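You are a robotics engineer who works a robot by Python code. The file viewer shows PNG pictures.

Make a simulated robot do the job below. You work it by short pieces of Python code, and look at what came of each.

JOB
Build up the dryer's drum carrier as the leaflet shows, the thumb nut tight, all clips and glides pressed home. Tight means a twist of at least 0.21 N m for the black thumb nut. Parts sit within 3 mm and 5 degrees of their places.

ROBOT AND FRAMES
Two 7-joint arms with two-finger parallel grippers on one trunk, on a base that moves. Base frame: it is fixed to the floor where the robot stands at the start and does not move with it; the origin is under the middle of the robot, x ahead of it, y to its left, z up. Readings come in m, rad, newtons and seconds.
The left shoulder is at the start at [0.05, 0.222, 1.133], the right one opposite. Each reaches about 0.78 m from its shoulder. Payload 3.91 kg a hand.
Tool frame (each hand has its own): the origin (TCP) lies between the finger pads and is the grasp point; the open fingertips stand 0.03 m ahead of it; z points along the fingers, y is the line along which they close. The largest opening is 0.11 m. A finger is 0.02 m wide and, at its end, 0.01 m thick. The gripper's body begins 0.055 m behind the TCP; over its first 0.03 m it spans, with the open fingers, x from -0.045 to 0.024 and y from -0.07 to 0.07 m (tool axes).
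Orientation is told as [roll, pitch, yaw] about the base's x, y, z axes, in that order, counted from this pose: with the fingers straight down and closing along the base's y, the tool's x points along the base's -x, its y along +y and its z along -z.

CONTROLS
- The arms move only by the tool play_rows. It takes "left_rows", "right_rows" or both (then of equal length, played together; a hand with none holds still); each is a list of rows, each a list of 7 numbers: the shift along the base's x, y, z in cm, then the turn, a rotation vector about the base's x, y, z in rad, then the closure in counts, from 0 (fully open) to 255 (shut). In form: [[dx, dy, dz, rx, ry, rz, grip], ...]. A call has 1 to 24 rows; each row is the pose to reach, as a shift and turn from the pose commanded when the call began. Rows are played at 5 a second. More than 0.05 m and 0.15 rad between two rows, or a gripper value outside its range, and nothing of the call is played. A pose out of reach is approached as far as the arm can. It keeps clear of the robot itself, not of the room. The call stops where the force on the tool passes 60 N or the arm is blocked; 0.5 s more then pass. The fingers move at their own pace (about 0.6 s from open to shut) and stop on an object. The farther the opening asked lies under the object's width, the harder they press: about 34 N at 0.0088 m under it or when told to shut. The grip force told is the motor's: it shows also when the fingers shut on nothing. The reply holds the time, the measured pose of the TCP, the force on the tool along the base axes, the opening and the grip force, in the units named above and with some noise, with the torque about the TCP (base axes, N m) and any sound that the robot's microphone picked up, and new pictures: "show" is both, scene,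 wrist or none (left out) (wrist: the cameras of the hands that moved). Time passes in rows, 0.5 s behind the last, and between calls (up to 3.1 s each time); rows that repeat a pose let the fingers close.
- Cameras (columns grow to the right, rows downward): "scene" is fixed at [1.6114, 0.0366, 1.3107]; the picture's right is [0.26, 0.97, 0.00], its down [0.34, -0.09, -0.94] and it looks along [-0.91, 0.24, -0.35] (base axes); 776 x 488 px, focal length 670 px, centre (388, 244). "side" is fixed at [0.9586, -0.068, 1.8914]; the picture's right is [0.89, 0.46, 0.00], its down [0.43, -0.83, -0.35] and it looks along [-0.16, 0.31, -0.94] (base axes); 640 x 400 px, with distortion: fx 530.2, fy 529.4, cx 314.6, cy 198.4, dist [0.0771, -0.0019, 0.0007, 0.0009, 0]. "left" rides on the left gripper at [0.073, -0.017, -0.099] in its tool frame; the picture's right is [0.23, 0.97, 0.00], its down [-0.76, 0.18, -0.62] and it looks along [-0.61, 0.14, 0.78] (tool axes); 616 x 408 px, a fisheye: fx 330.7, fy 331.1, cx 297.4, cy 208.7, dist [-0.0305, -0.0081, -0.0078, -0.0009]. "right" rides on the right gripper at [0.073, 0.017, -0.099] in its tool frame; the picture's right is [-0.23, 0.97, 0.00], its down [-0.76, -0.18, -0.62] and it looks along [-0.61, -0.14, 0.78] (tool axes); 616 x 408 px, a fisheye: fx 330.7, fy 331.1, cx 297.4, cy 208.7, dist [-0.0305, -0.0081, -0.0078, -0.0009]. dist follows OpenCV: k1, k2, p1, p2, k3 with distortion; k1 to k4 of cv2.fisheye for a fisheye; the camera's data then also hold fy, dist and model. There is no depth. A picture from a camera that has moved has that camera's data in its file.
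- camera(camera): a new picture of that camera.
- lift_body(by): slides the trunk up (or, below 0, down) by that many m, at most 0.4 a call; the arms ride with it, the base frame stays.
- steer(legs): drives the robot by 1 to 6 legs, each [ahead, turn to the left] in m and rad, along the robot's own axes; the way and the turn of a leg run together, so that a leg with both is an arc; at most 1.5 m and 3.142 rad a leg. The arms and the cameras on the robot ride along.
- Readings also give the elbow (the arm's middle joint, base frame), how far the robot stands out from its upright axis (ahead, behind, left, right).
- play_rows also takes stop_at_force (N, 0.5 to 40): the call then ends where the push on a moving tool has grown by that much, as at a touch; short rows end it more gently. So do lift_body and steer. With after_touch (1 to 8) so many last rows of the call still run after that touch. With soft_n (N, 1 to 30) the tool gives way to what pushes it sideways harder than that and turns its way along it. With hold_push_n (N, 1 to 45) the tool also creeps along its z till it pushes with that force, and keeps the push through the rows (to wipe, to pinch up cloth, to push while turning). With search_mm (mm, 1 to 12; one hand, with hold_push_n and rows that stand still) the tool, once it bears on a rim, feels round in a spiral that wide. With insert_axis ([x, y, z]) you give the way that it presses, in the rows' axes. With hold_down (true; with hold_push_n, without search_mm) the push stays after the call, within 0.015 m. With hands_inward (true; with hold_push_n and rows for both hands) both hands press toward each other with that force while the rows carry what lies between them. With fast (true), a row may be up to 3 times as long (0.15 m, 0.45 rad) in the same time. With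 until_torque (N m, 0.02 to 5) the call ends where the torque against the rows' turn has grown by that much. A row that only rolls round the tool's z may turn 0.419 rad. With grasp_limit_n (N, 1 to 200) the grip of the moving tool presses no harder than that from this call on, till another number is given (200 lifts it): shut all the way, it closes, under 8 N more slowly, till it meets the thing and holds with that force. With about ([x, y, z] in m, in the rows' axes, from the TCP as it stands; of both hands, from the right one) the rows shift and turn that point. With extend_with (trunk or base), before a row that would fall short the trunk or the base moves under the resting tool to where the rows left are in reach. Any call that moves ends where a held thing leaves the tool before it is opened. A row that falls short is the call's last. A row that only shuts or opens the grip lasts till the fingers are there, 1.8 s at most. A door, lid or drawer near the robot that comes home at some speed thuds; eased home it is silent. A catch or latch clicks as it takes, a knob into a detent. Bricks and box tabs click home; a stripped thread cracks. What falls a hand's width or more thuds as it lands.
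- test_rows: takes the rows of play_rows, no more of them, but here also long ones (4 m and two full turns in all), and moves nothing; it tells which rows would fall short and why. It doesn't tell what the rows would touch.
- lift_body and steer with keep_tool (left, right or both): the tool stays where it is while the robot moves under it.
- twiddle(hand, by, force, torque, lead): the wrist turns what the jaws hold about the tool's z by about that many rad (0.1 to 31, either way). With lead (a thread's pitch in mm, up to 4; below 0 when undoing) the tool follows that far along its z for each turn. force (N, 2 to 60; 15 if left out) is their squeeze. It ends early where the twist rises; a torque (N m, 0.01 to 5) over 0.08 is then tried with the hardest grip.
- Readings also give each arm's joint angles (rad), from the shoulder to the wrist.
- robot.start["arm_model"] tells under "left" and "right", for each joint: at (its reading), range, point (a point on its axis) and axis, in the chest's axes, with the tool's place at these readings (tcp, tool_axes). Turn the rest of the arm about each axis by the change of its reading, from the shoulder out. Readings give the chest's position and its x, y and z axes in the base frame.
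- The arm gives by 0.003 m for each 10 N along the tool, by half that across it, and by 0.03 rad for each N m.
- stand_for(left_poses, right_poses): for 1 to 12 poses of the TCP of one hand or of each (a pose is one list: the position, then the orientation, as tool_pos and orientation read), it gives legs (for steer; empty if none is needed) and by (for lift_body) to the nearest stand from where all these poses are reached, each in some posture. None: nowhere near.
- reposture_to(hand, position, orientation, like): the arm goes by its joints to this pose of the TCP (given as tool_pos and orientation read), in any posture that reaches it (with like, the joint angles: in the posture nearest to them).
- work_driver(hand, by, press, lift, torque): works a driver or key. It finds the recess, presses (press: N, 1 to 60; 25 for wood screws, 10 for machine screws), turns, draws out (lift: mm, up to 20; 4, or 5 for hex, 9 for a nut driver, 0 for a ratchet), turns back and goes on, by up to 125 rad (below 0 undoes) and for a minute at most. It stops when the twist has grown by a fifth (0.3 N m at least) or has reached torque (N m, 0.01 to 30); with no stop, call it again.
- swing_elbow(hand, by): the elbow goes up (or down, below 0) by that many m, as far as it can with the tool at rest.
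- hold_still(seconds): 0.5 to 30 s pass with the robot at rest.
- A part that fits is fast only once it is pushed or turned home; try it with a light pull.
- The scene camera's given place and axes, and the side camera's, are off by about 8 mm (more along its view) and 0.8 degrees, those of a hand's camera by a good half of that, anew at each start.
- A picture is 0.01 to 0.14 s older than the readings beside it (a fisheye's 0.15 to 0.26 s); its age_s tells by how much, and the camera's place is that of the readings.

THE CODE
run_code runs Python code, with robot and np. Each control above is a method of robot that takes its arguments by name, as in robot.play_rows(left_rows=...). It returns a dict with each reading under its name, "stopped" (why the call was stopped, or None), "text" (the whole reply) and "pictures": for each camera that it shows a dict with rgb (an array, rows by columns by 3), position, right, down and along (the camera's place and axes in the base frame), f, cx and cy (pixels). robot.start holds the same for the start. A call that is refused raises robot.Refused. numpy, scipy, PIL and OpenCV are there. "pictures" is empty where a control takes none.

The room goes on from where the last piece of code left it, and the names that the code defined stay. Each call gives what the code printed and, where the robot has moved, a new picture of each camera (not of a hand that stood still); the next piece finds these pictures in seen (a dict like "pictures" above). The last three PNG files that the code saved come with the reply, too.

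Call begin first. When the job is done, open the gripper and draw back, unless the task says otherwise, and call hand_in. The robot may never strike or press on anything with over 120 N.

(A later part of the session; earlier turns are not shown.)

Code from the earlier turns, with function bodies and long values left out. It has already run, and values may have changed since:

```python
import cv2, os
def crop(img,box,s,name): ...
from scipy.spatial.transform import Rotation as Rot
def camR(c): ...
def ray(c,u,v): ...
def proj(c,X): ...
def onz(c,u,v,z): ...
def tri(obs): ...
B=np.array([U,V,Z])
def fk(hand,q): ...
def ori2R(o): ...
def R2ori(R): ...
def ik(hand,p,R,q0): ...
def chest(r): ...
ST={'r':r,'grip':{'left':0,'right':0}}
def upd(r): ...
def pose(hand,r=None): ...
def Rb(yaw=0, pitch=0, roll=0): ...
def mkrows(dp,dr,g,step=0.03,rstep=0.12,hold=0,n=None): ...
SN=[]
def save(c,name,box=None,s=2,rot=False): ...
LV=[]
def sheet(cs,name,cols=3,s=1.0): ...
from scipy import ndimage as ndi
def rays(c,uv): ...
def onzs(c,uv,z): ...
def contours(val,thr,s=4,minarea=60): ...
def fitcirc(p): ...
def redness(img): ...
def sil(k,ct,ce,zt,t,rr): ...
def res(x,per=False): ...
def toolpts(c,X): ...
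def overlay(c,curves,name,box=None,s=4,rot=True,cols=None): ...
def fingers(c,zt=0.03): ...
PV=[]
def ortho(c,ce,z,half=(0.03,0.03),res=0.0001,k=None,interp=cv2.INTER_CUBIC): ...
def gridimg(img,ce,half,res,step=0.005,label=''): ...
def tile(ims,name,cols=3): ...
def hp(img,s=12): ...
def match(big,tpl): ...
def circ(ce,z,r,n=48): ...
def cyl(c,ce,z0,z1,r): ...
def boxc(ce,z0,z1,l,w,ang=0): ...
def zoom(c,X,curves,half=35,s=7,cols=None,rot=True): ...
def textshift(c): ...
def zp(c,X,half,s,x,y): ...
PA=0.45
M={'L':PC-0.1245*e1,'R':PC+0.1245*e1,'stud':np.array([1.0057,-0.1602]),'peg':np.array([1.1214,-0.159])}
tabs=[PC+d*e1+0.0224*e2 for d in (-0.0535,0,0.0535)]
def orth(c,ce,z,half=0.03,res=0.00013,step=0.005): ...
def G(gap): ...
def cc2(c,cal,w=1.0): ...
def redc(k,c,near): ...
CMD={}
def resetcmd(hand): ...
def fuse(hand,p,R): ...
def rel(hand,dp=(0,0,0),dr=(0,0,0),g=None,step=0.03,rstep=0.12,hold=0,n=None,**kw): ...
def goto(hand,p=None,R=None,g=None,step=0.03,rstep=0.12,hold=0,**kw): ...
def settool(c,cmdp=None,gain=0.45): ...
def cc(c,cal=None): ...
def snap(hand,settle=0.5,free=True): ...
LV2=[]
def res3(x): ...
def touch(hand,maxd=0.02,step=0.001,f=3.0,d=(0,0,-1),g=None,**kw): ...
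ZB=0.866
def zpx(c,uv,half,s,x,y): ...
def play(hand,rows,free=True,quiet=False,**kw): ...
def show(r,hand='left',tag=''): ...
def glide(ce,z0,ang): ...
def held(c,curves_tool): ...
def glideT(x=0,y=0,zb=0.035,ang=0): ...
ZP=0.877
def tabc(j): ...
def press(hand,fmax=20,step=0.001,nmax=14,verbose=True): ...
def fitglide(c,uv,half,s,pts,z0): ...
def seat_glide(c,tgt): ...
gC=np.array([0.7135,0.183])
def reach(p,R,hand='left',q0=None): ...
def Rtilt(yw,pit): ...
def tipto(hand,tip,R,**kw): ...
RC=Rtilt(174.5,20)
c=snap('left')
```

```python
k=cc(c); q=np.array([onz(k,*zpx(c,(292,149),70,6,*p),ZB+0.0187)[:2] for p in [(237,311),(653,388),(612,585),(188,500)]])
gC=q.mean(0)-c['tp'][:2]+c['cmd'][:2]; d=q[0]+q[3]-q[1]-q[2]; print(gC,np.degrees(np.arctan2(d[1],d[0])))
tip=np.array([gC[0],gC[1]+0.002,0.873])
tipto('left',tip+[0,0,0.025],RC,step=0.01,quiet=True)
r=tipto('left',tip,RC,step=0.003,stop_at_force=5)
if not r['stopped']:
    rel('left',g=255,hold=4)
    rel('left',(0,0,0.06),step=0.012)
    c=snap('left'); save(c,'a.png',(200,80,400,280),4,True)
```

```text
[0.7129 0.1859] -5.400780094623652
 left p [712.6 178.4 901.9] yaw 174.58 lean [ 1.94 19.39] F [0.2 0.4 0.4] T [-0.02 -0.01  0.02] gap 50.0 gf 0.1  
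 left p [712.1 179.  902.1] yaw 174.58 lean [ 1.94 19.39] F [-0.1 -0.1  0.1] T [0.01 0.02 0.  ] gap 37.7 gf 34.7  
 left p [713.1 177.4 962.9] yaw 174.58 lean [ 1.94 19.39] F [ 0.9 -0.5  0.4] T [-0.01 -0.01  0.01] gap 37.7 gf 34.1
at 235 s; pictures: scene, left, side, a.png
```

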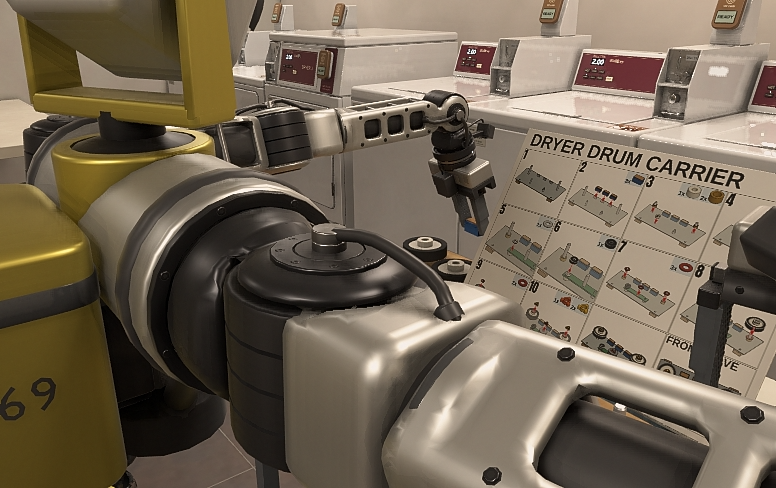

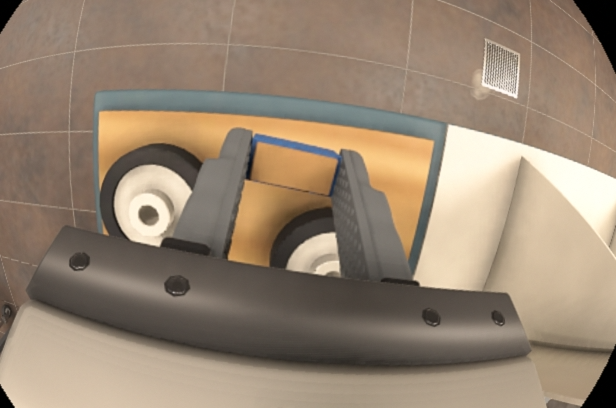

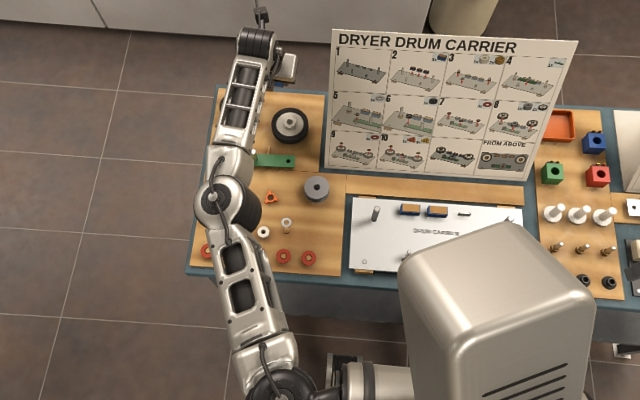

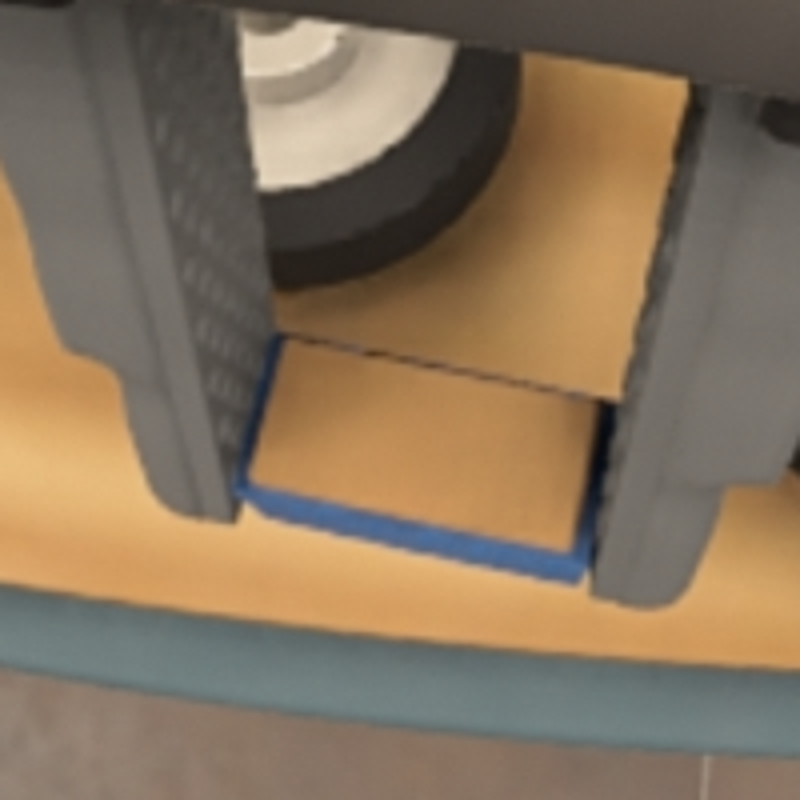

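```python
tipto('left',[0.713,0.17,0.97],RC,quiet=True)
tipto('left',[0.74,0.0,0.97],RC,quiet=True)
tipto('left',[0.825,-0.103,0.97],RC,quiet=True)
tipto('left',[0.825,-0.103,0.882],RC,step=0.012,quiet=True)
r=touch('left',0.014,f=3)
rel('left',g=G(0.05),hold=2,quiet=True)
rel('left',(0,0,0.06),step=0.012,quiet=True)
gC=np.array([0.825,-0.105])
goto('left',[*gC,0.97],Rb(84.6),g=G(0.03),quiet=True)
goto('left',[*gC,0.93],step=0.02)
c=snap('left'); zoom(c,[*gC,0.88],glide(gC,ZB,-5.4)+fingers(c),60,6).save('a.png')
```

```text
left p [ 825.  -112.9  901.6] yaw 174.70 lean [ 1.89 19.28] F [-0.   0.4  0.3] T [ 0.02 -0.03  0.01] gap 37.7 gf 33.8 STOP stopped in row 12 (left hand): the force on the tool changed by as much as was asked; the commanded pose now lies on the row's line, as far along as the tool go 
 left p [ 824.6 -103.5  928.5] yaw 84.78 lean [ 0.04 -0.23] F [-0.5  0.8 -0.6] T [-0.02  0.05  0.  ] gap 30.5 gf 0.1
at 251 s; pictures: scene, left, side, a.png
```

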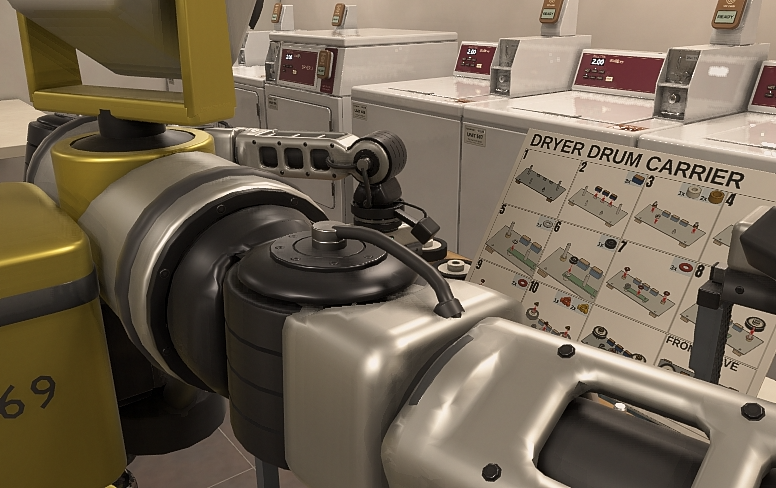

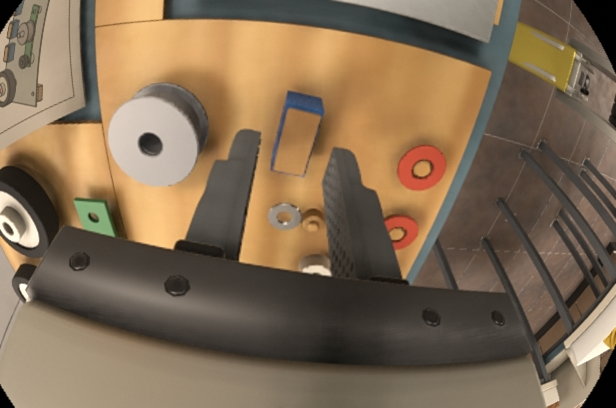

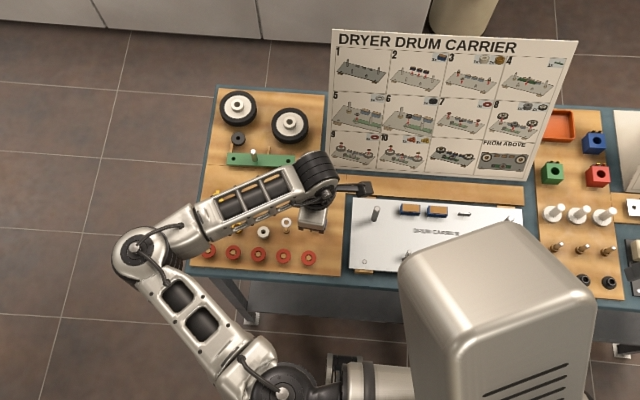

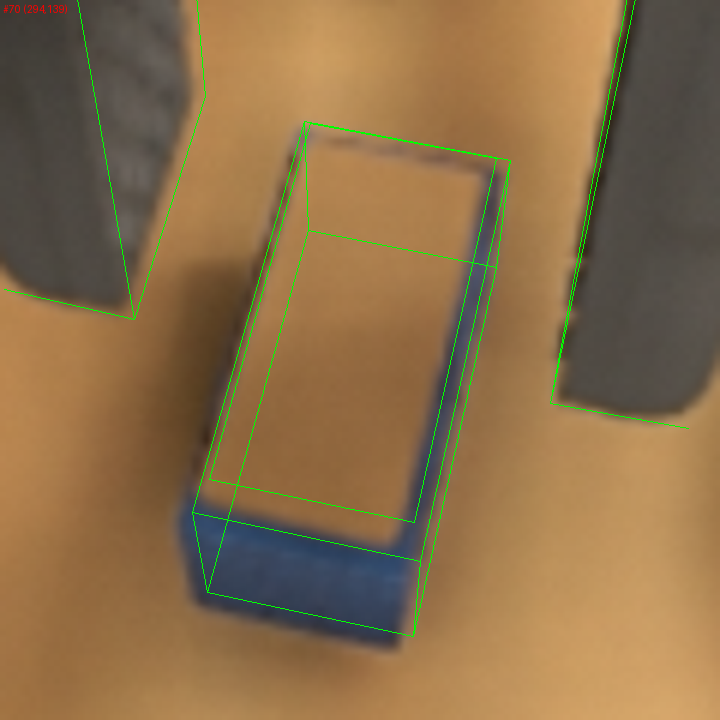

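```python
gC,aC,l=fitglide(c,(294,138),60,6,[(196,606),(400,650),(297,133),(503,168)],ZB); print(gC,aC,l)
gC=gC-c['tp'][:2]+c['cmd'][:2]
goto('left',[*gC,0.925],Rb((aC-90)%360),quiet=True)
r=goto('left',[*gC,0.901],step=0.004,stop_at_force=5)
if not r['stopped']:
    rel('left',g=255,hold=4)
    rel('left',(0,0,0.03),step=0.01,quiet=True)
    goto('left',[*gC,1.0],quiet=True)
    goto('left',[*(tabs[2]+[-0.027,0]),1.0],Rb(90+PA),quiet=True)
    goto('left',[*(tabs[2]+[-0.027,0]),0.945],step=0.015)
    c=snap('left'); print(c['tp'],c['meas'])
    tile([zoom(c,[*tabs[2],0.885],tabc(2),35,10),zoom(c,toolpts(c,[0,0,0.025]),held(c,glideT()),58,6)],'a.png',2)
```

```text
[ 0.8268 -0.1056] 174.10104047976844 0.03705328508762518
 left p [ 827.9 -104.9  902. ] yaw 84.21 lean [ 0.1  -0.18] F [-0.2 -0.5 -1.1] T [-0.   -0.03 -0.03] gap 30.5 gf 0.0  
 left p [ 827.7 -105.1  901.9] yaw 84.21 lean [0.26 0.26] F [-0.2 -0.2  0. ] T [-0.02  0.01  0.  ] gap 17.2 gf 33.9  
 left p [1088.8  -65.1  944.2] yaw 90.23 lean [0.29 0.17] F [ 0.2 -0.2 -0.4] T [-0.    0.04  0.01] gap 17.1 gf 33.6  
[ 1.0894 -0.0655  0.9446] [ 1.089  -0.0655  0.9442]
at 260 s; pictures: scene, left, side, a.png
```

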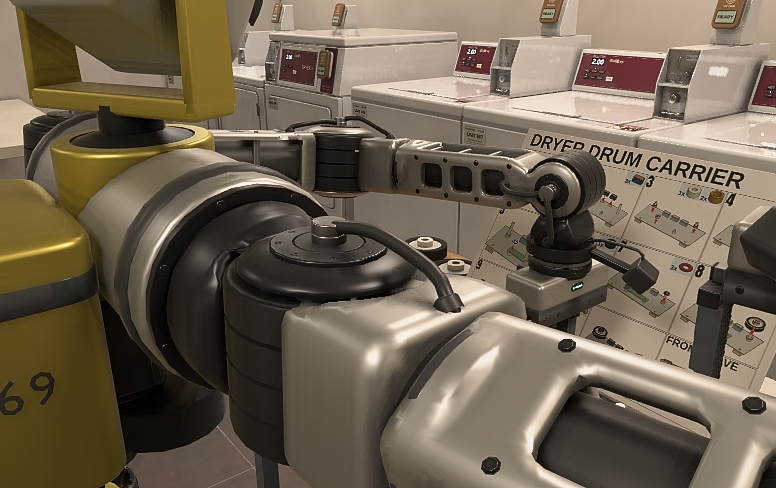

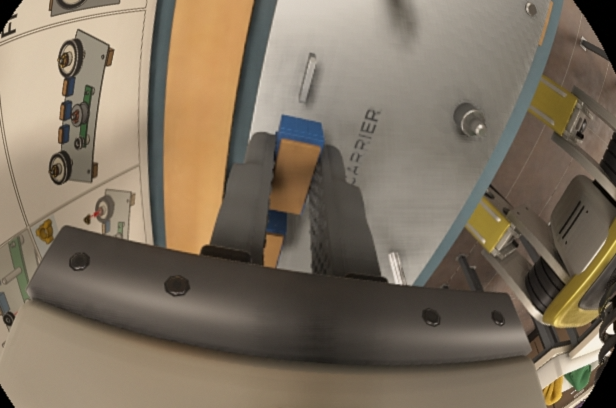

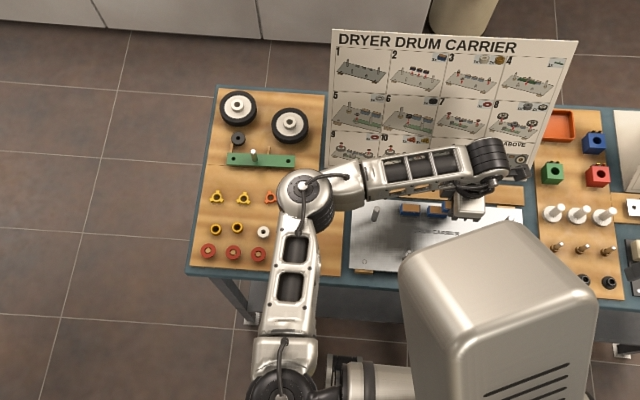

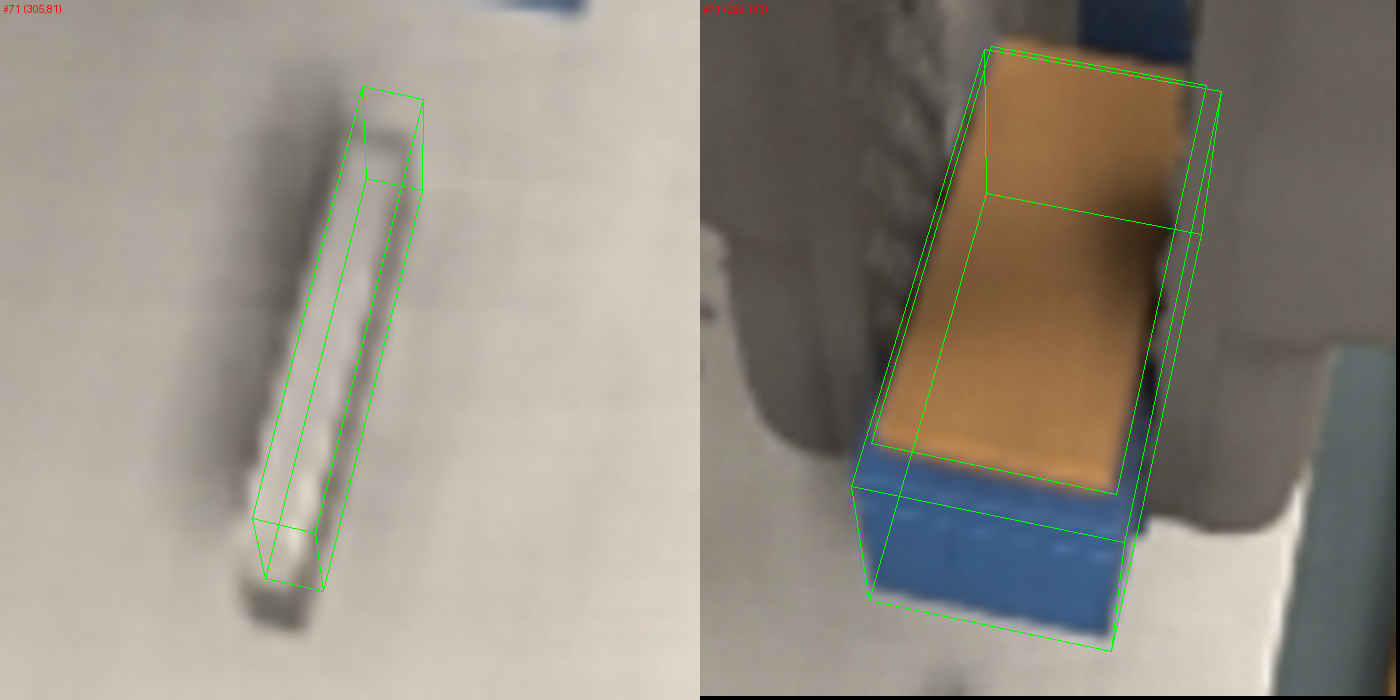

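```python
ok=seat_glide(c,tabs[2]+[0.0028,-0.0003]); print(ok)
c=snap('left'); im1=zoom(c,[*tabs[2],0.885],glide(tabs[2]+[0.002,-0.0003],ZP,PA),60,5)
# spacers
ims=[im1]
for c_ in (LV2[1],LV2[5],LV2[9]):
    ims.append(gridimg(ortho(c_,(0.70,-0.125),0.878,(0.085,0.03),0.00028),(0.70,-0.125),(0.085,0.03),0.00028,0.01,str(c_['id'])))
tile(ims[1:],'b.png',1); im1.save('a.png')
```

```text
left p [1120.9  -66.1  913.8] yaw 90.22 lean [0.29 0.06] F [-0.6  0.   5.8] T [-0.15  0.03  0.  ] gap 17.1 gf 34.3  {'heard': 'snap'}
  cmdz 908.3 z 913.8 F [-0.8 -0.7 10.6]  gap 0.0171
  cmdz 906.3 z 913.8 F [-2.4 -0.5 14. ]  gap 0.0171
  cmdz 904.3 z 913.8 F [-2.2 -1.1 18.6]  gap 0.0171
 left p [1120.9  -66.2  913.8] yaw 90.28 lean [0.34 0.23] F [0.8 2.2 3.6] T [-0.02 -0.    0.  ] gap 17.1 gf 34.4  
True
at 271 s; pictures: scene, left, side, b.png, a.png
```

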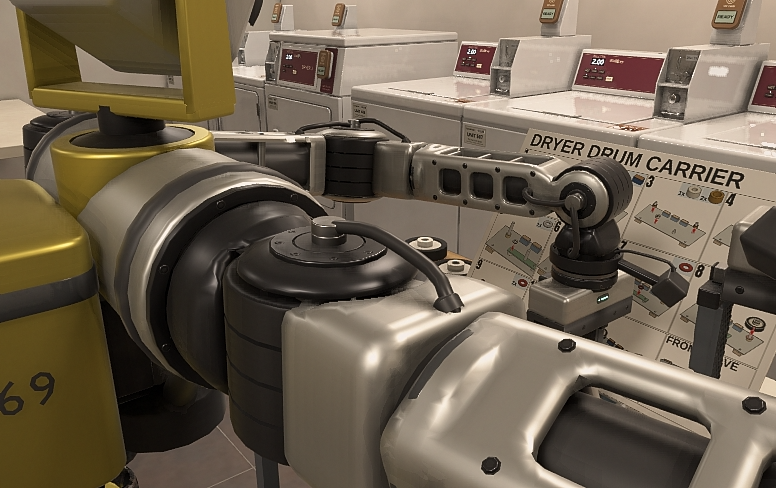

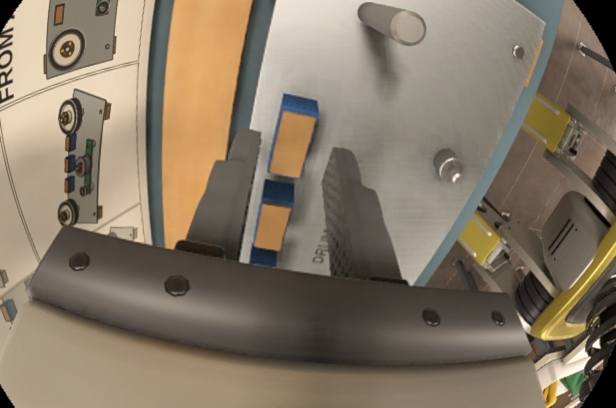

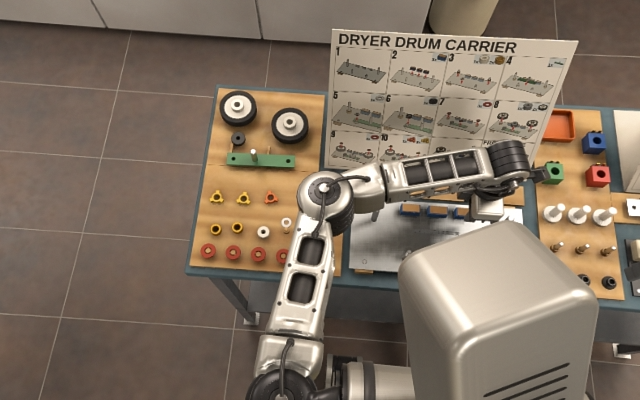

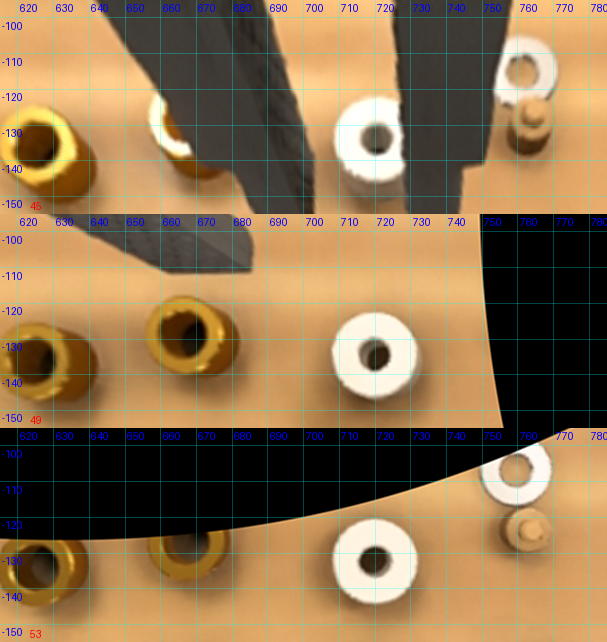

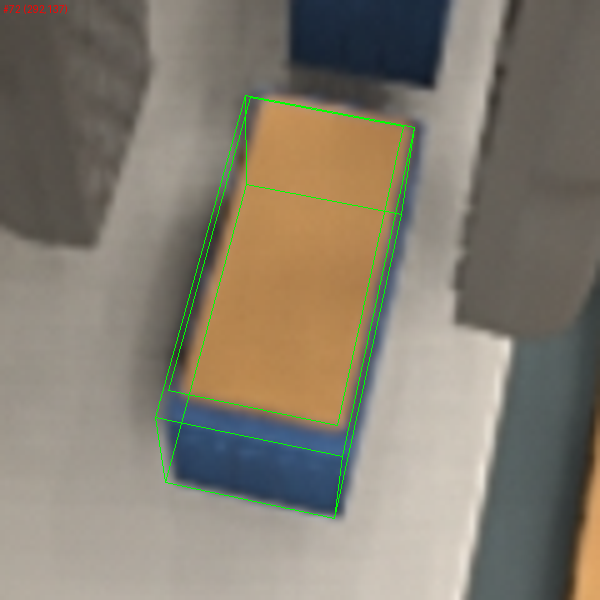

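```python
def grads(c):
    if 'gx' not in c:
        f=np.sqrt(cv2.GaussianBlur(c['rgb'].astype(np.float32),(0,0),0.6)+10)*20
        c['gx']=cv2.Sobel(f,cv2.CV_32F,1,0,ksize=3)/8; c['gy']=cv2.Sobel(f,cv2.CV_32F,0,1,ksize=3)/8
    return c['gx'],c['gy']
def escore(c,k,curves,mask=None):
    gx,gy=grads(c); tot=0;n=0
    for cv in curves:
        uv=proj(k,cv); t=np.gradient(uv,axis=0); w=np.linalg.norm(t,axis=1); nn=np.c_[-t[:,1],t[:,0]]/np.maximum(w,1e-9)[:,None]
        co=[uv[:,1],uv[:,0]]
        g=np.stack([ndi.map_coordinates(gx[...,j],co,order=1)*nn[:,0]+ndi.map_coordinates(gy[...,j],co,order=1)*nn[:,1] for j in range(3)],1)
        m=np.sqrt(np.linalg.norm(g,axis=1)+1); tot+=(m*w).sum(); n+=w.sum()
    return tot/n
from scipy.optimize import minimize
def efit(c,curves,rng=0.003,st=0.0006):
    k=cc(c); f=lambda d: -escore(c,k,[x+[d[0],d[1],0] for x in curves])
    g=np.arange(-rng,rng+1e-9,st); best=min(((f((a,b)),a,b) for a in g for b in g))
    s=minimize(lambda d:f(d*1e-3),np.array(best[1:])*1e3,method='Nelder-Mead',options=dict(xatol=0.02,fatol=1e-4,initial_simplex=np.array(best[1:])*1e3+np.array([[0,0],[.3,0],[0,.3]])))
    return s.x*1e-3,-s.fun
def arc(c,ce,z,r,front=True,span=90,n=25):
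    o=cc(c)['position'][:2]-np.array(ce[:2]); a0=np.arctan2(o[1],o[0])+(0 if front else np.pi)
    a=a0+np.radians(np.linspace(-span,span,n)); return np.c_[ce[0]+r*np.cos(a),ce[1]+r*np.sin(a),np.full(n,z)]
def sides(c,ce,z0,z1,r,n=20):
    return [np.linspace(x[0],x[-1],n) for x in cyl(c,ce,z0,z1,r)[2:]]
def postc(c,ce,z0,zt,r,ch=0.0012,hc=0.003,base=True):
    return [circ(ce,zt,r-ch),arc(c,ce,zt-hc,r)]+sides(c,ce,z0,zt-hc,r)+([arc(c,ce,z0,r)] if base else [])
def ringc(c,ce,z0,zt,ro,ri):
    return [circ(ce,zt,ro),circ(ce,zt,ri),arc(c,ce,z0,ro,span=80)]
def fitshow(c,fn,ce,zc,half=35,s=6,rng=0.003):
    d,sc=efit(c,fn(c,ce),rng); ce2=np.array(ce)+d
    print(f"#{c['id']}",(ce2*1e3).round(1),'shift',(d*1e3).round(1),'score %.2f'%sc)
    return ce2,zoom(c,[*ce2,zc],fn(c,ce2),half,s)
ZT=0.941
fpost=lambda c,ce:postc(c,ce,ZP,ZT,0.006)
fstud=lambda c,ce:postc(c,ce,ZP,0.9095,0.004,0.001,0.002)
ims=[]
for c_,n in [(PV[0],'L'),(PV[1],'L'),(PV[6],'R'),(SN[72],'R')]: ims.append(fitshow(c_,fpost,M[n],0.92,45,4)[1])
for c_ in (PV[2],PV[4],SN[63],SN[66]): ims.append(fitshow(c_,fstud,M['stud'],0.895,36,5)[1])
fwhite=lambda c,ce:ringc(c,ce,ZB,ZB+0.012,0.0118,0.0044)
fbrass=lambda c,ce:ringc(c,ce,ZB,ZB+0.012,0.0108,0.0066)
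for c_ in (LV[1],LV2[5]):
    ims.append(fitshow(c_,fwhite,(0.720,-0.133),0.875,30,6)[1]); ims.append(fitshow(c_,fbrass,(0.667,-0.128),0.875,30,6)[1])
tile(ims,'a.png',4)
```

```text
#24 [939.3 -88.8] shift [0.2 0.3] score 6.39
#25 [939.4 -89. ] shift [0.3 0.2] score 5.27
#30 [1188.8  -86.5] shift [0.7 0.7] score 5.91
#72 [1189.2  -86.6] shift [1.1 0.6] score 4.79
#26 [1006.  -159.4] shift [0.3 0.8] score 4.89
#28 [1006.3 -160.2] shift [ 0.6 -0. ] score 3.79
#63 [1005.4 -162.3] shift [-0.3 -2.1] score 4.86
#66 [1005.7 -161.8] shift [-0.  -1.6] score 4.90
#10 [ 721.  -133.3] shift [ 1.  -0.3] score 6.30
#10 [ 667.6 -127.8] shift [0.6 0.2] score 7.04
#49 [ 719.8 -134.4] shift [-0.2 -1.4] score 6.89
#49 [ 666.3 -128.7] shift [-0.7 -0.7] score 5.76
at 271 s; pictures: a.png
```

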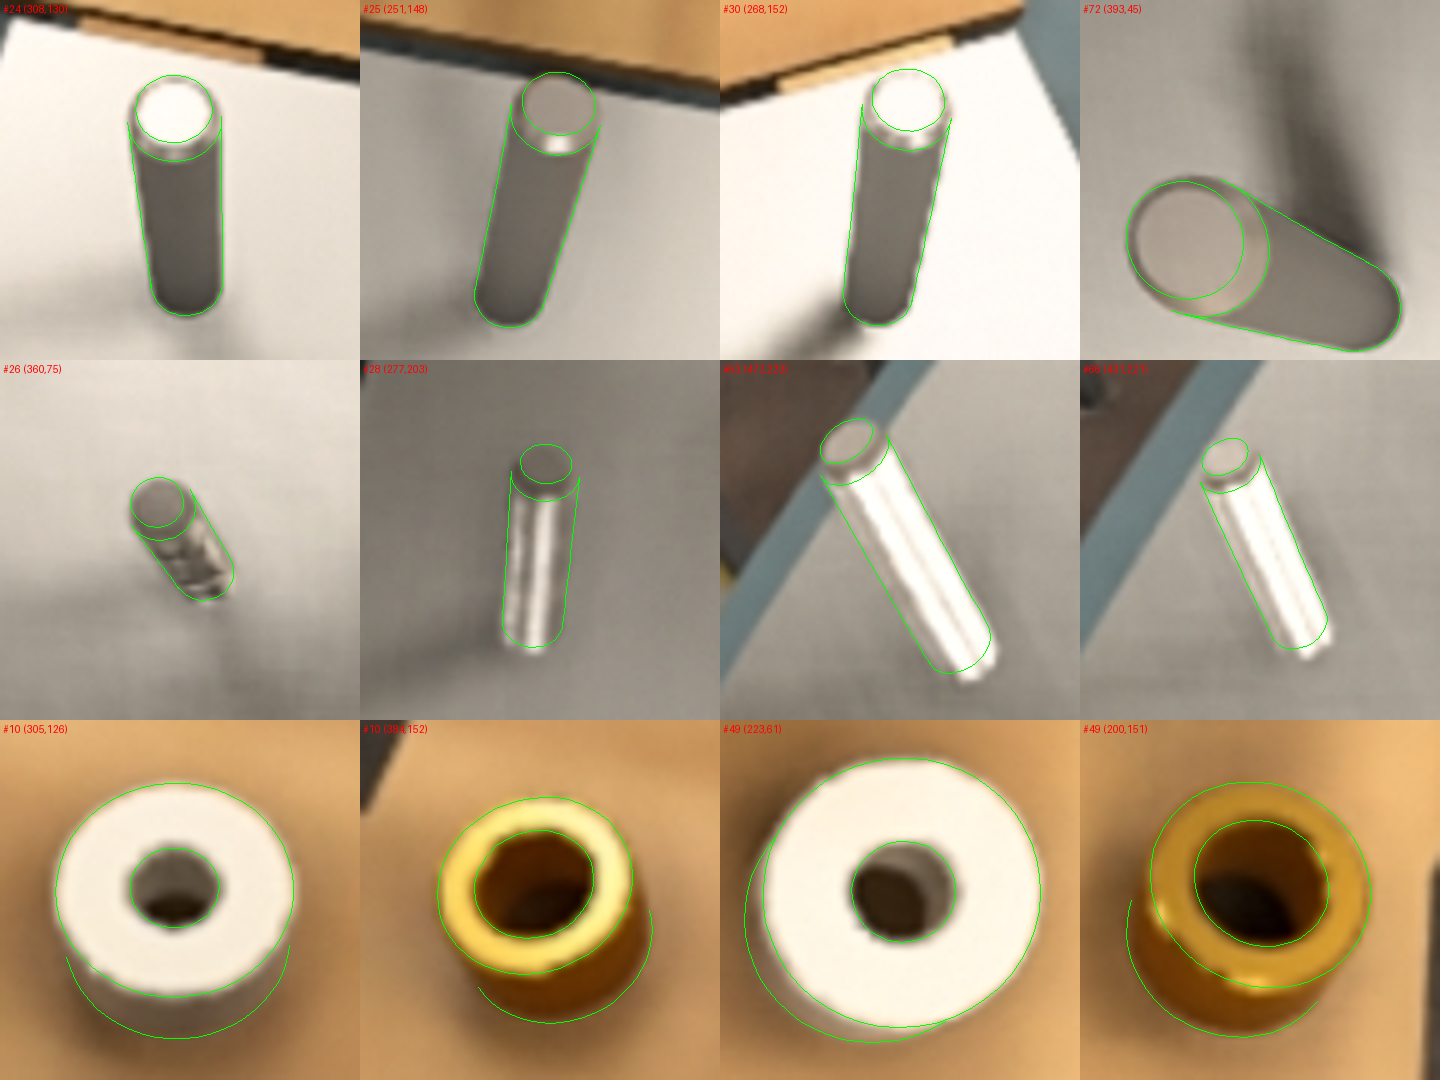

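```python
M.update(L=np.array([0.9393,-0.0889]),R=np.array([1.189,-0.0866]),stud=np.array([1.006,-0.1599]))
ZS=0.911
fstud=lambda c,ce:postc(c,ce,ZP,ZS,0.004,0.001,0.002)
SAFE=1.0
def up(z=SAFE,**kw): return goto('left',[*CMD['left']['p'][:2],z],quiet=True,**kw)
def look_at(ce,fn,ztop,yaw,gap,rng=0.004,half=35,s=6,above=0.022):
    if CMD['left']['p'][2]<SAFE-0.003: up()
    goto('left',[*ce,SAFE],Rb(yaw),g=G(gap),quiet=True)
    goto('left',[*ce,ztop+0.03+above],step=0.02,quiet=True)
    c=snap('left'); ce2,im=fitshow(c,fn,ce,ztop,half,s,rng)
    return ce2-c['tp'][:2]+c['cmd'][:2],im
def grab(ce,ztip,lim=200,lift=0.03):
    goto('left',[*ce,ztip+0.03+0.016],step=0.01,quiet=True)
    r=goto('left',[*ce,ztip+0.03],step=0.003,stop_at_force=4,quiet=True)
    if r['stopped']: raise RuntimeError('touched early')
    r=rel('left',g=255,hold=5 if lim==200 else 8,grasp_limit_n=lim)
    ST['zg']=CMD['left']['p'][2]
    rel('left',(0,0,0.012),step=0.004,quiet=True); rel('left',(0,0,lift),step=0.015)
def heldfit(c,fn,ztool,half=35,s=6,rng=0.003):
    # fn(c,ce,ztop); ztool: tool z of the part's top face
    X=toolpts(c,[0,0,ztool])[0]; f=lambda c_,ce:fn(c_,ce,X[2])
    d,sc=efit(c,f(c,X[:2]),rng); ce=X[:2]+d
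    off=c['tR'].T@(np.r_[ce,X[2]]-c['tp']); print('held offset (tool mm)',(off*1e3).round(2),'score %.2f'%sc)
    return off,zoom(c,[*ce,X[2]],f(c,ce),half,s)
def hover_post(ce,fn,ztop,yaw,zbot_tool,back=0.022,above=0.006,half=45,s=4.6):
    up(max(SAFE,ztop+zbot_tool+0.02)); R=Rb(yaw); p=np.array(ce)-back*R[:2,0]
    goto('left',[*p,CMD['left']['p'][2]],R,quiet=True)
    goto('left',[*p,ztop+zbot_tool+above],step=0.015,quiet=True)
    c=snap('left'); ce2,im=fitshow(c,fn,ce,ztop-0.015,half,s,0.0025)
    return c,ce2,im
ce,im0=look_at((0.7203,-0.1338),fwhite,ZB+0.012,0,0.033)
grab(ce,ZB+0.002)
zt=ST['zg']-(ZB+0.012)
c,ps,im2=hover_post(M['stud'],fstud,ZS,0,zt+0.012)
off,im1=heldfit(c,lambda c,ce,z:[circ(ce,z,0.0044),arc(c,ce,z,0.0118,True,50),arc(c,ce,z,0.0118,False,40),arc(c,ce,z-0.012,0.0118,True,50)],zt)
tile([im0,im1,im2],'a.png',3)
```

```text
#73 [ 719.2 -133. ] shift [-1.1  0.8] score 5.92
 left p [ 718.9 -133.8  897.8] yaw -0.20 lean [-0.06  0.  ] F [-0.1  0.1 -0.2] T [ 0.03  0.02 -0.01] gap 22.5 gf 33.5  
 left p [ 720.1 -135.1  940.2] yaw -0.14 lean [-0.06  0.  ] F [-0.5 -0.1  0.6] T [0.01 0.01 0.  ] gap 22.5 gf 34.1  
#74 [1006.9 -159.2] shift [0.9 0.7] score 5.01
held offset (tool mm) [-0.03  0.16 19.98] score 5.51
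at 288 s; pictures: scene, left, side, a.png
```

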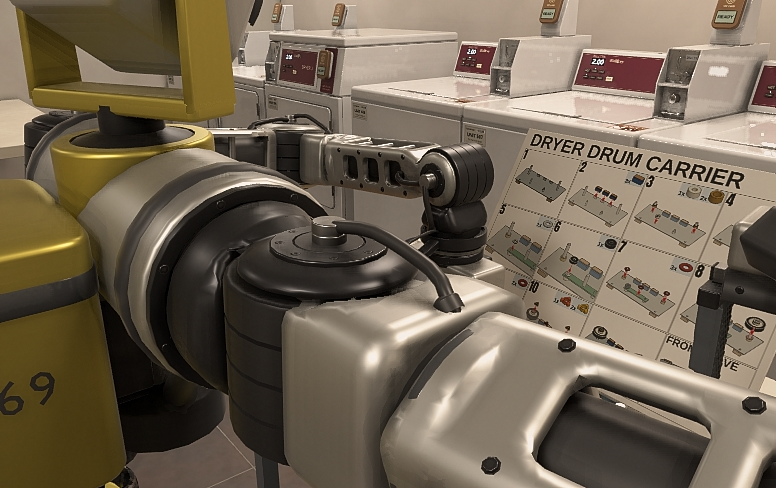

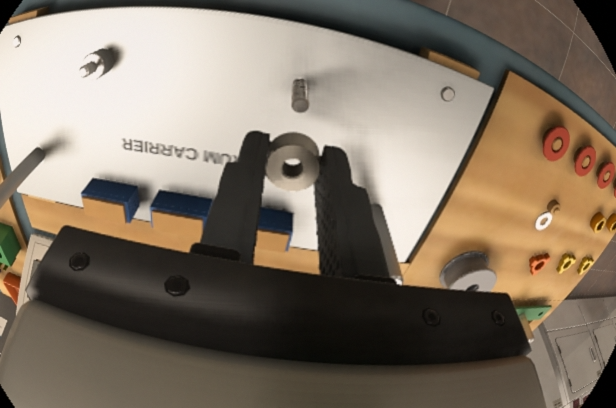

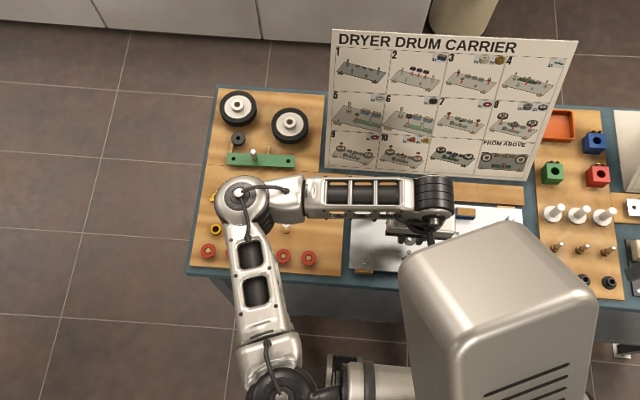

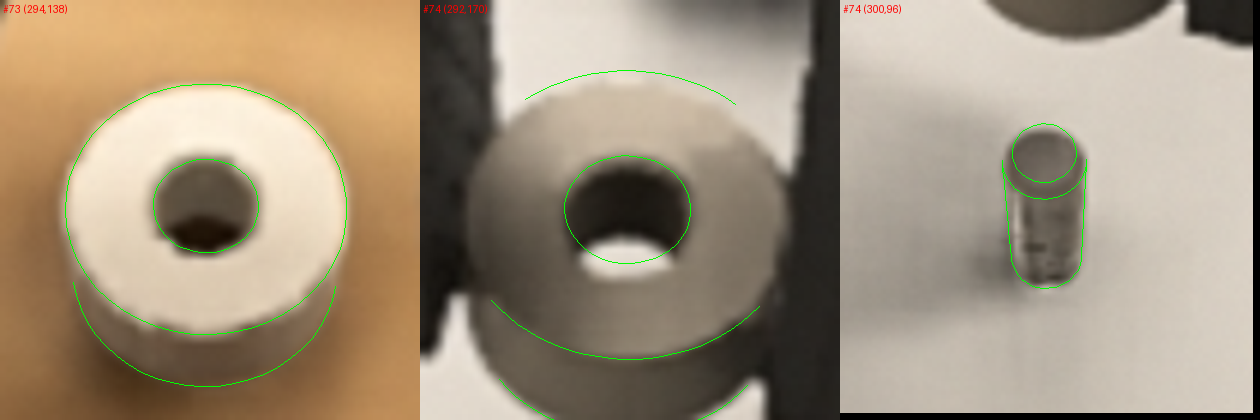

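```python
X=toolpts(c,[0,0,zt])[0]
ims=[]
for dx in (0.0,0.001):
    ce=X[:2]+dx*c['tR'][:2,0]
    ims.append(zoom(c,[*ce,X[2]-0.004],[circ(ce,X[2],0.0044),circ(ce,X[2],0.0118),circ(ce,X[2]-0.012,0.0118),circ(ce,X[2]-0.012,0.0044)],40,9))
tile(ims,'a.png',2)
```

```text
at 288 s; pictures: a.png
```

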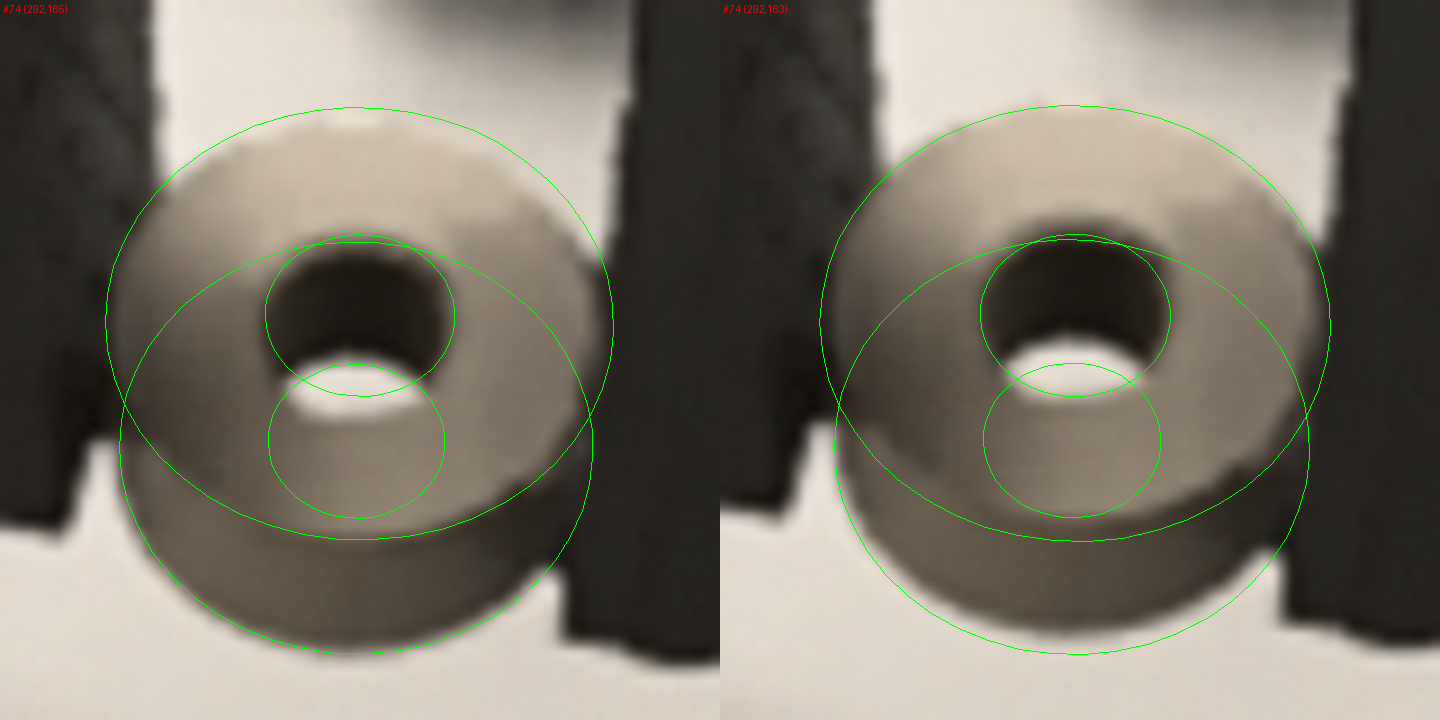

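```python
def align(c,ps,off):
    X=toolpts(c,off)[0]
    return rel('left',[*(np.array(ps)-X[:2]),0],n=3,quiet=True)
def lower(zseat,ztop_tcp,f=4,step=0.0015):
    # zseat: TCP z when seated; ztop_tcp: TCP z at first meeting with the post top
    z=CMD['left']['p'][2]
    r=touch('left',z-ztop_tcp+0.007,step=0.0007,f=f)
    if r['stopped']: return r
    z=CMD['left']['p'][2]
    while z-zseat>0.007:
        r=touch('left',min(z-zseat-0.005,0.045),step=0.002,f=f)
        if r['stopped']: return r
        z=CMD['left']['p'][2]
    return touch('left',z-zseat+0.005,step=0.0007,f=f)
align(c,ps,[0.0001,0.0002,zt+0.012])
zb=zt+0.012
r=lower(ZP+zb,ZS+zb); print('seat expected',ZP+zb)
```

```text
left p [1006.1 -159.8  936.2] yaw -0.14 lean [-0.06 -0.11] F [ 0.4 -0.2 -0.4] T [0.   0.   0.01] gap 22.5 gf 34.0  
 left p [1007.4 -159.8  915.9] yaw -0.14 lean [-0.06 -0.11] F [-0.4  0.4  0.3] T [-0.05 -0.03 -0.01] gap 22.5 gf 34.4  
 left p [1007.6 -159.1  909.7] yaw -0.08 lean [-0.06 -0.11] F [-0.2  0.3  0. ] T [-0.04 -0.01  0.01] gap 22.5 gf 34.0 STOP stopped in row 11 (left hand): the force on the tool changed by as much as was asked; the commanded pose now lies on the row's line, as far along as the tool go 
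seat expected 0.9089785714285714
at 298 s; pictures: scene, left, side
```

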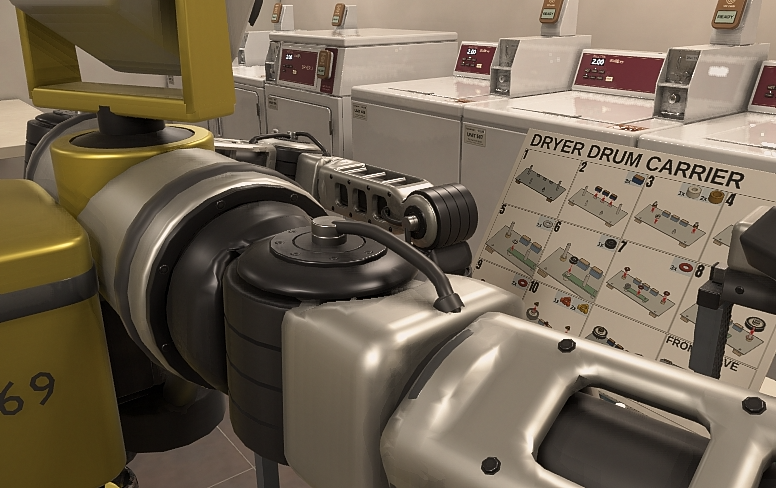

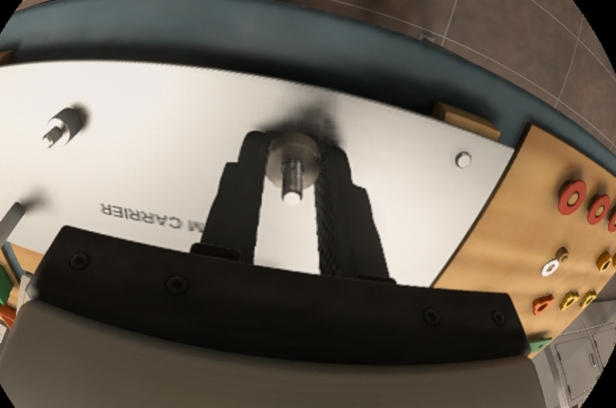

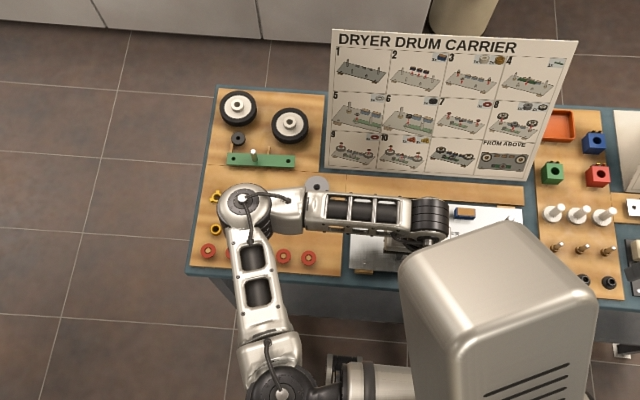

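```python
def release(gap,rise=0.04):
    rel('left',g=G(gap),hold=2,quiet=True,grasp_limit_n=200)
    rel('left',(0,0,rise),step=0.01,quiet=True)
release(0.034)
hbrass=lambda c,ce,z:[circ(ce,z,0.0066),arc(c,ce,z,0.0106,True,50),arc(c,ce,z,0.0106,False,40),arc(c,ce,z-0.0115,0.0108,True,50)]
ce,im0=look_at((0.667,-0.1282),fbrass,ZB+0.012,0,0.031)
grab(ce,ZB+0.002)
zt=ST['zg']-(ZB+0.012); zb=zt+0.012
c,ps,im2=hover_post(M['L'],fpost,ZT,0,zb)
off,im1=heldfit(c,hbrass,zt,42,5)
tile([im0,im1,im2],'a.png',3)
```

```text
#75 [ 665.6 -128. ] shift [-1.4  0.2] score 6.84
 left p [ 666.3 -129.1  897.1] yaw -0.14 lean [-0.06 -0.11] F [-0.1 -0.1  0.3] T [0.04 0.01 0.  ] gap 20.4 gf 33.8  
 left p [ 665.5 -128.5  940.5] yaw -0.08 lean [-0.06 -0.11] F [ 0.3  0.2 -0.3] T [-0.02  0.06  0.02] gap 20.4 gf 34.1  
#76 [938.9 -88. ] shift [-0.4  0.9] score 6.02
held offset (tool mm) [-0.7   0.02 19.92] score 6.33
at 316 s; pictures: scene, left, side, a.png
```

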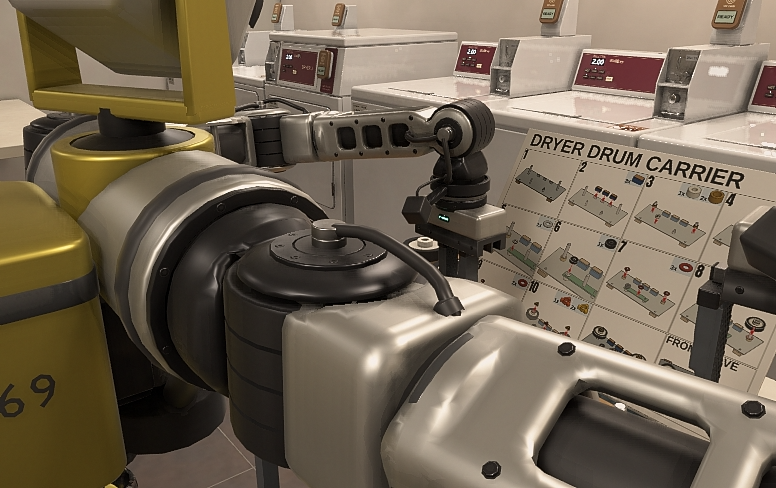

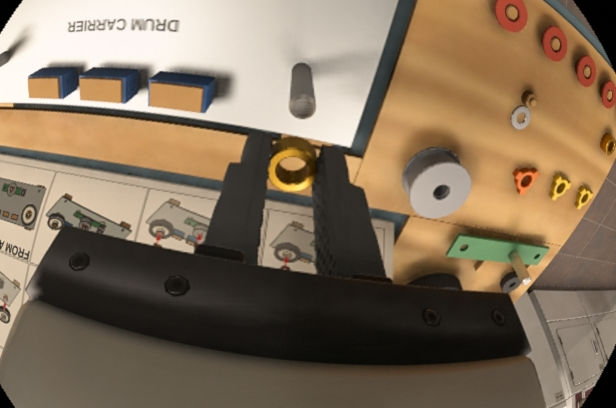

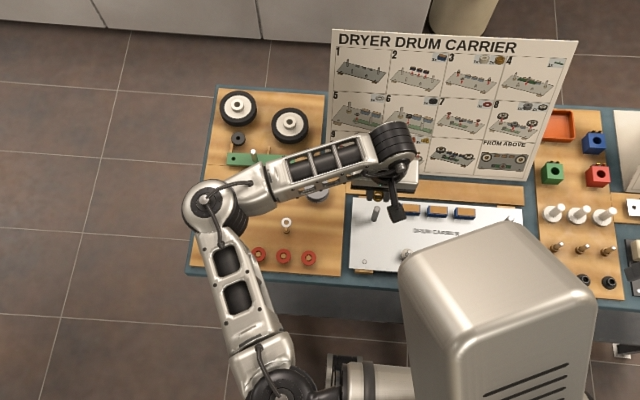

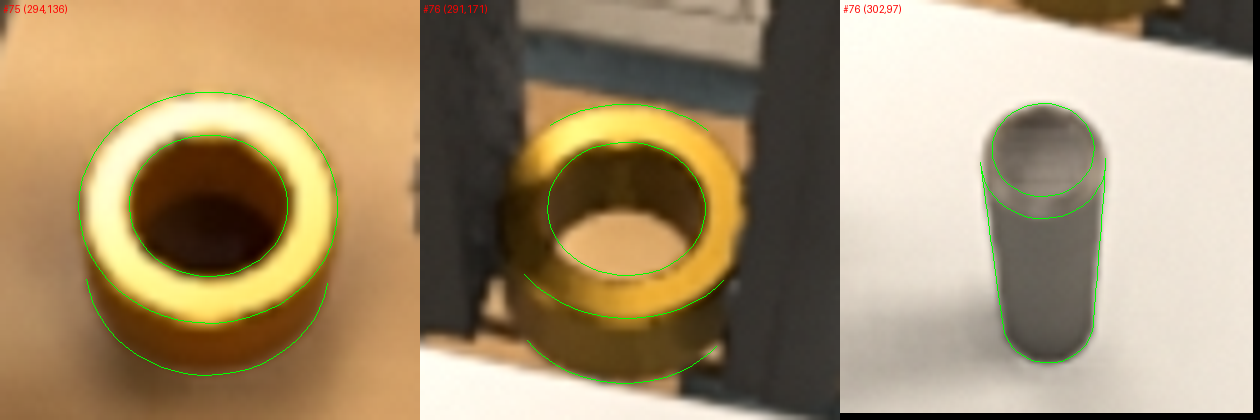

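```python
def seated(zexp,tol=0.002):
    z=pose('left')[0][2]; print('z %.1f expected %.1f'%(z*1e3,zexp*1e3)); return z<zexp+tol
align(c,ps,off)
r=lower(ZP+zb,ZT+zb)
if seated(ZP+zb):
    release(0.032,0.075)
    ce,im0=look_at((0.6235,-0.1355),fbrass,ZB+0.012,0,0.031)
    grab(ce,ZB+0.002)
    zt=ST['zg']-(ZB+0.012); zb=zt+0.012
    c,ps,im2=hover_post(M['R'],fpost,ZT,0,zb)
    off,im1=heldfit(c,hbrass,zt,42,5)
    tile([im0,im1,im2],'a.png',3)
```

```text
left p [940.6 -88.4 965.4] yaw -0.14 lean [0.17 0.34] F [-0.4 -1.7 -0.2] T [-0.07  0.03 -0.01] gap 20.4 gf 34.3  
 left p [939.3 -89.8 920. ] yaw 0.32 lean [0.17 0.12] F [ 0.4 -2.8  0.8] T [-0.03 -0.05  0.01] gap 20.4 gf 34.1  
 left p [940.  -88.3 913.5] yaw 0.32 lean [0.06 0.17] F [ 0.9 -0.4 -0.4] T [-0.03  0.01  0.  ] gap 20.4 gf 34.5  
 left p [938.7 -88.2 909.3] yaw 0.32 lean [0.06 0.17] F [ 0.3 -1.6  0.4] T [-0.04 -0.01  0.04] gap 20.4 gf 34.2 STOP stopped in row 10 (left hand): the force on the tool changed by as much as was asked; the commanded pose now lies on the row's line, as far along as the tool go 
z 909.3 expected 908.9
#77 [ 623.  -135.5] shift [-0.5 -0. ] score 7.05
 left p [ 623.6 -134.7  899.6] yaw -0.14 lean [0.12 0.23] F [0.1 0.1 0.5] T [ 0.    0.03 -0.01] gap 19.4 gf 33.7  
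 left p [ 624.5 -135.5  941.2] yaw -0.14 lean [0.12 0.23] F [0.5 0.5 0.4] T [-0.04 -0.03  0.01] gap 19.4 gf 33.8  
#78 [1189.8  -87.1] shift [ 0.8 -0.5] score 6.04
held offset (tool mm) [ 0.56 -0.09 20.15] score 5.82
at 350 s; pictures: scene, left, side, a.png
```

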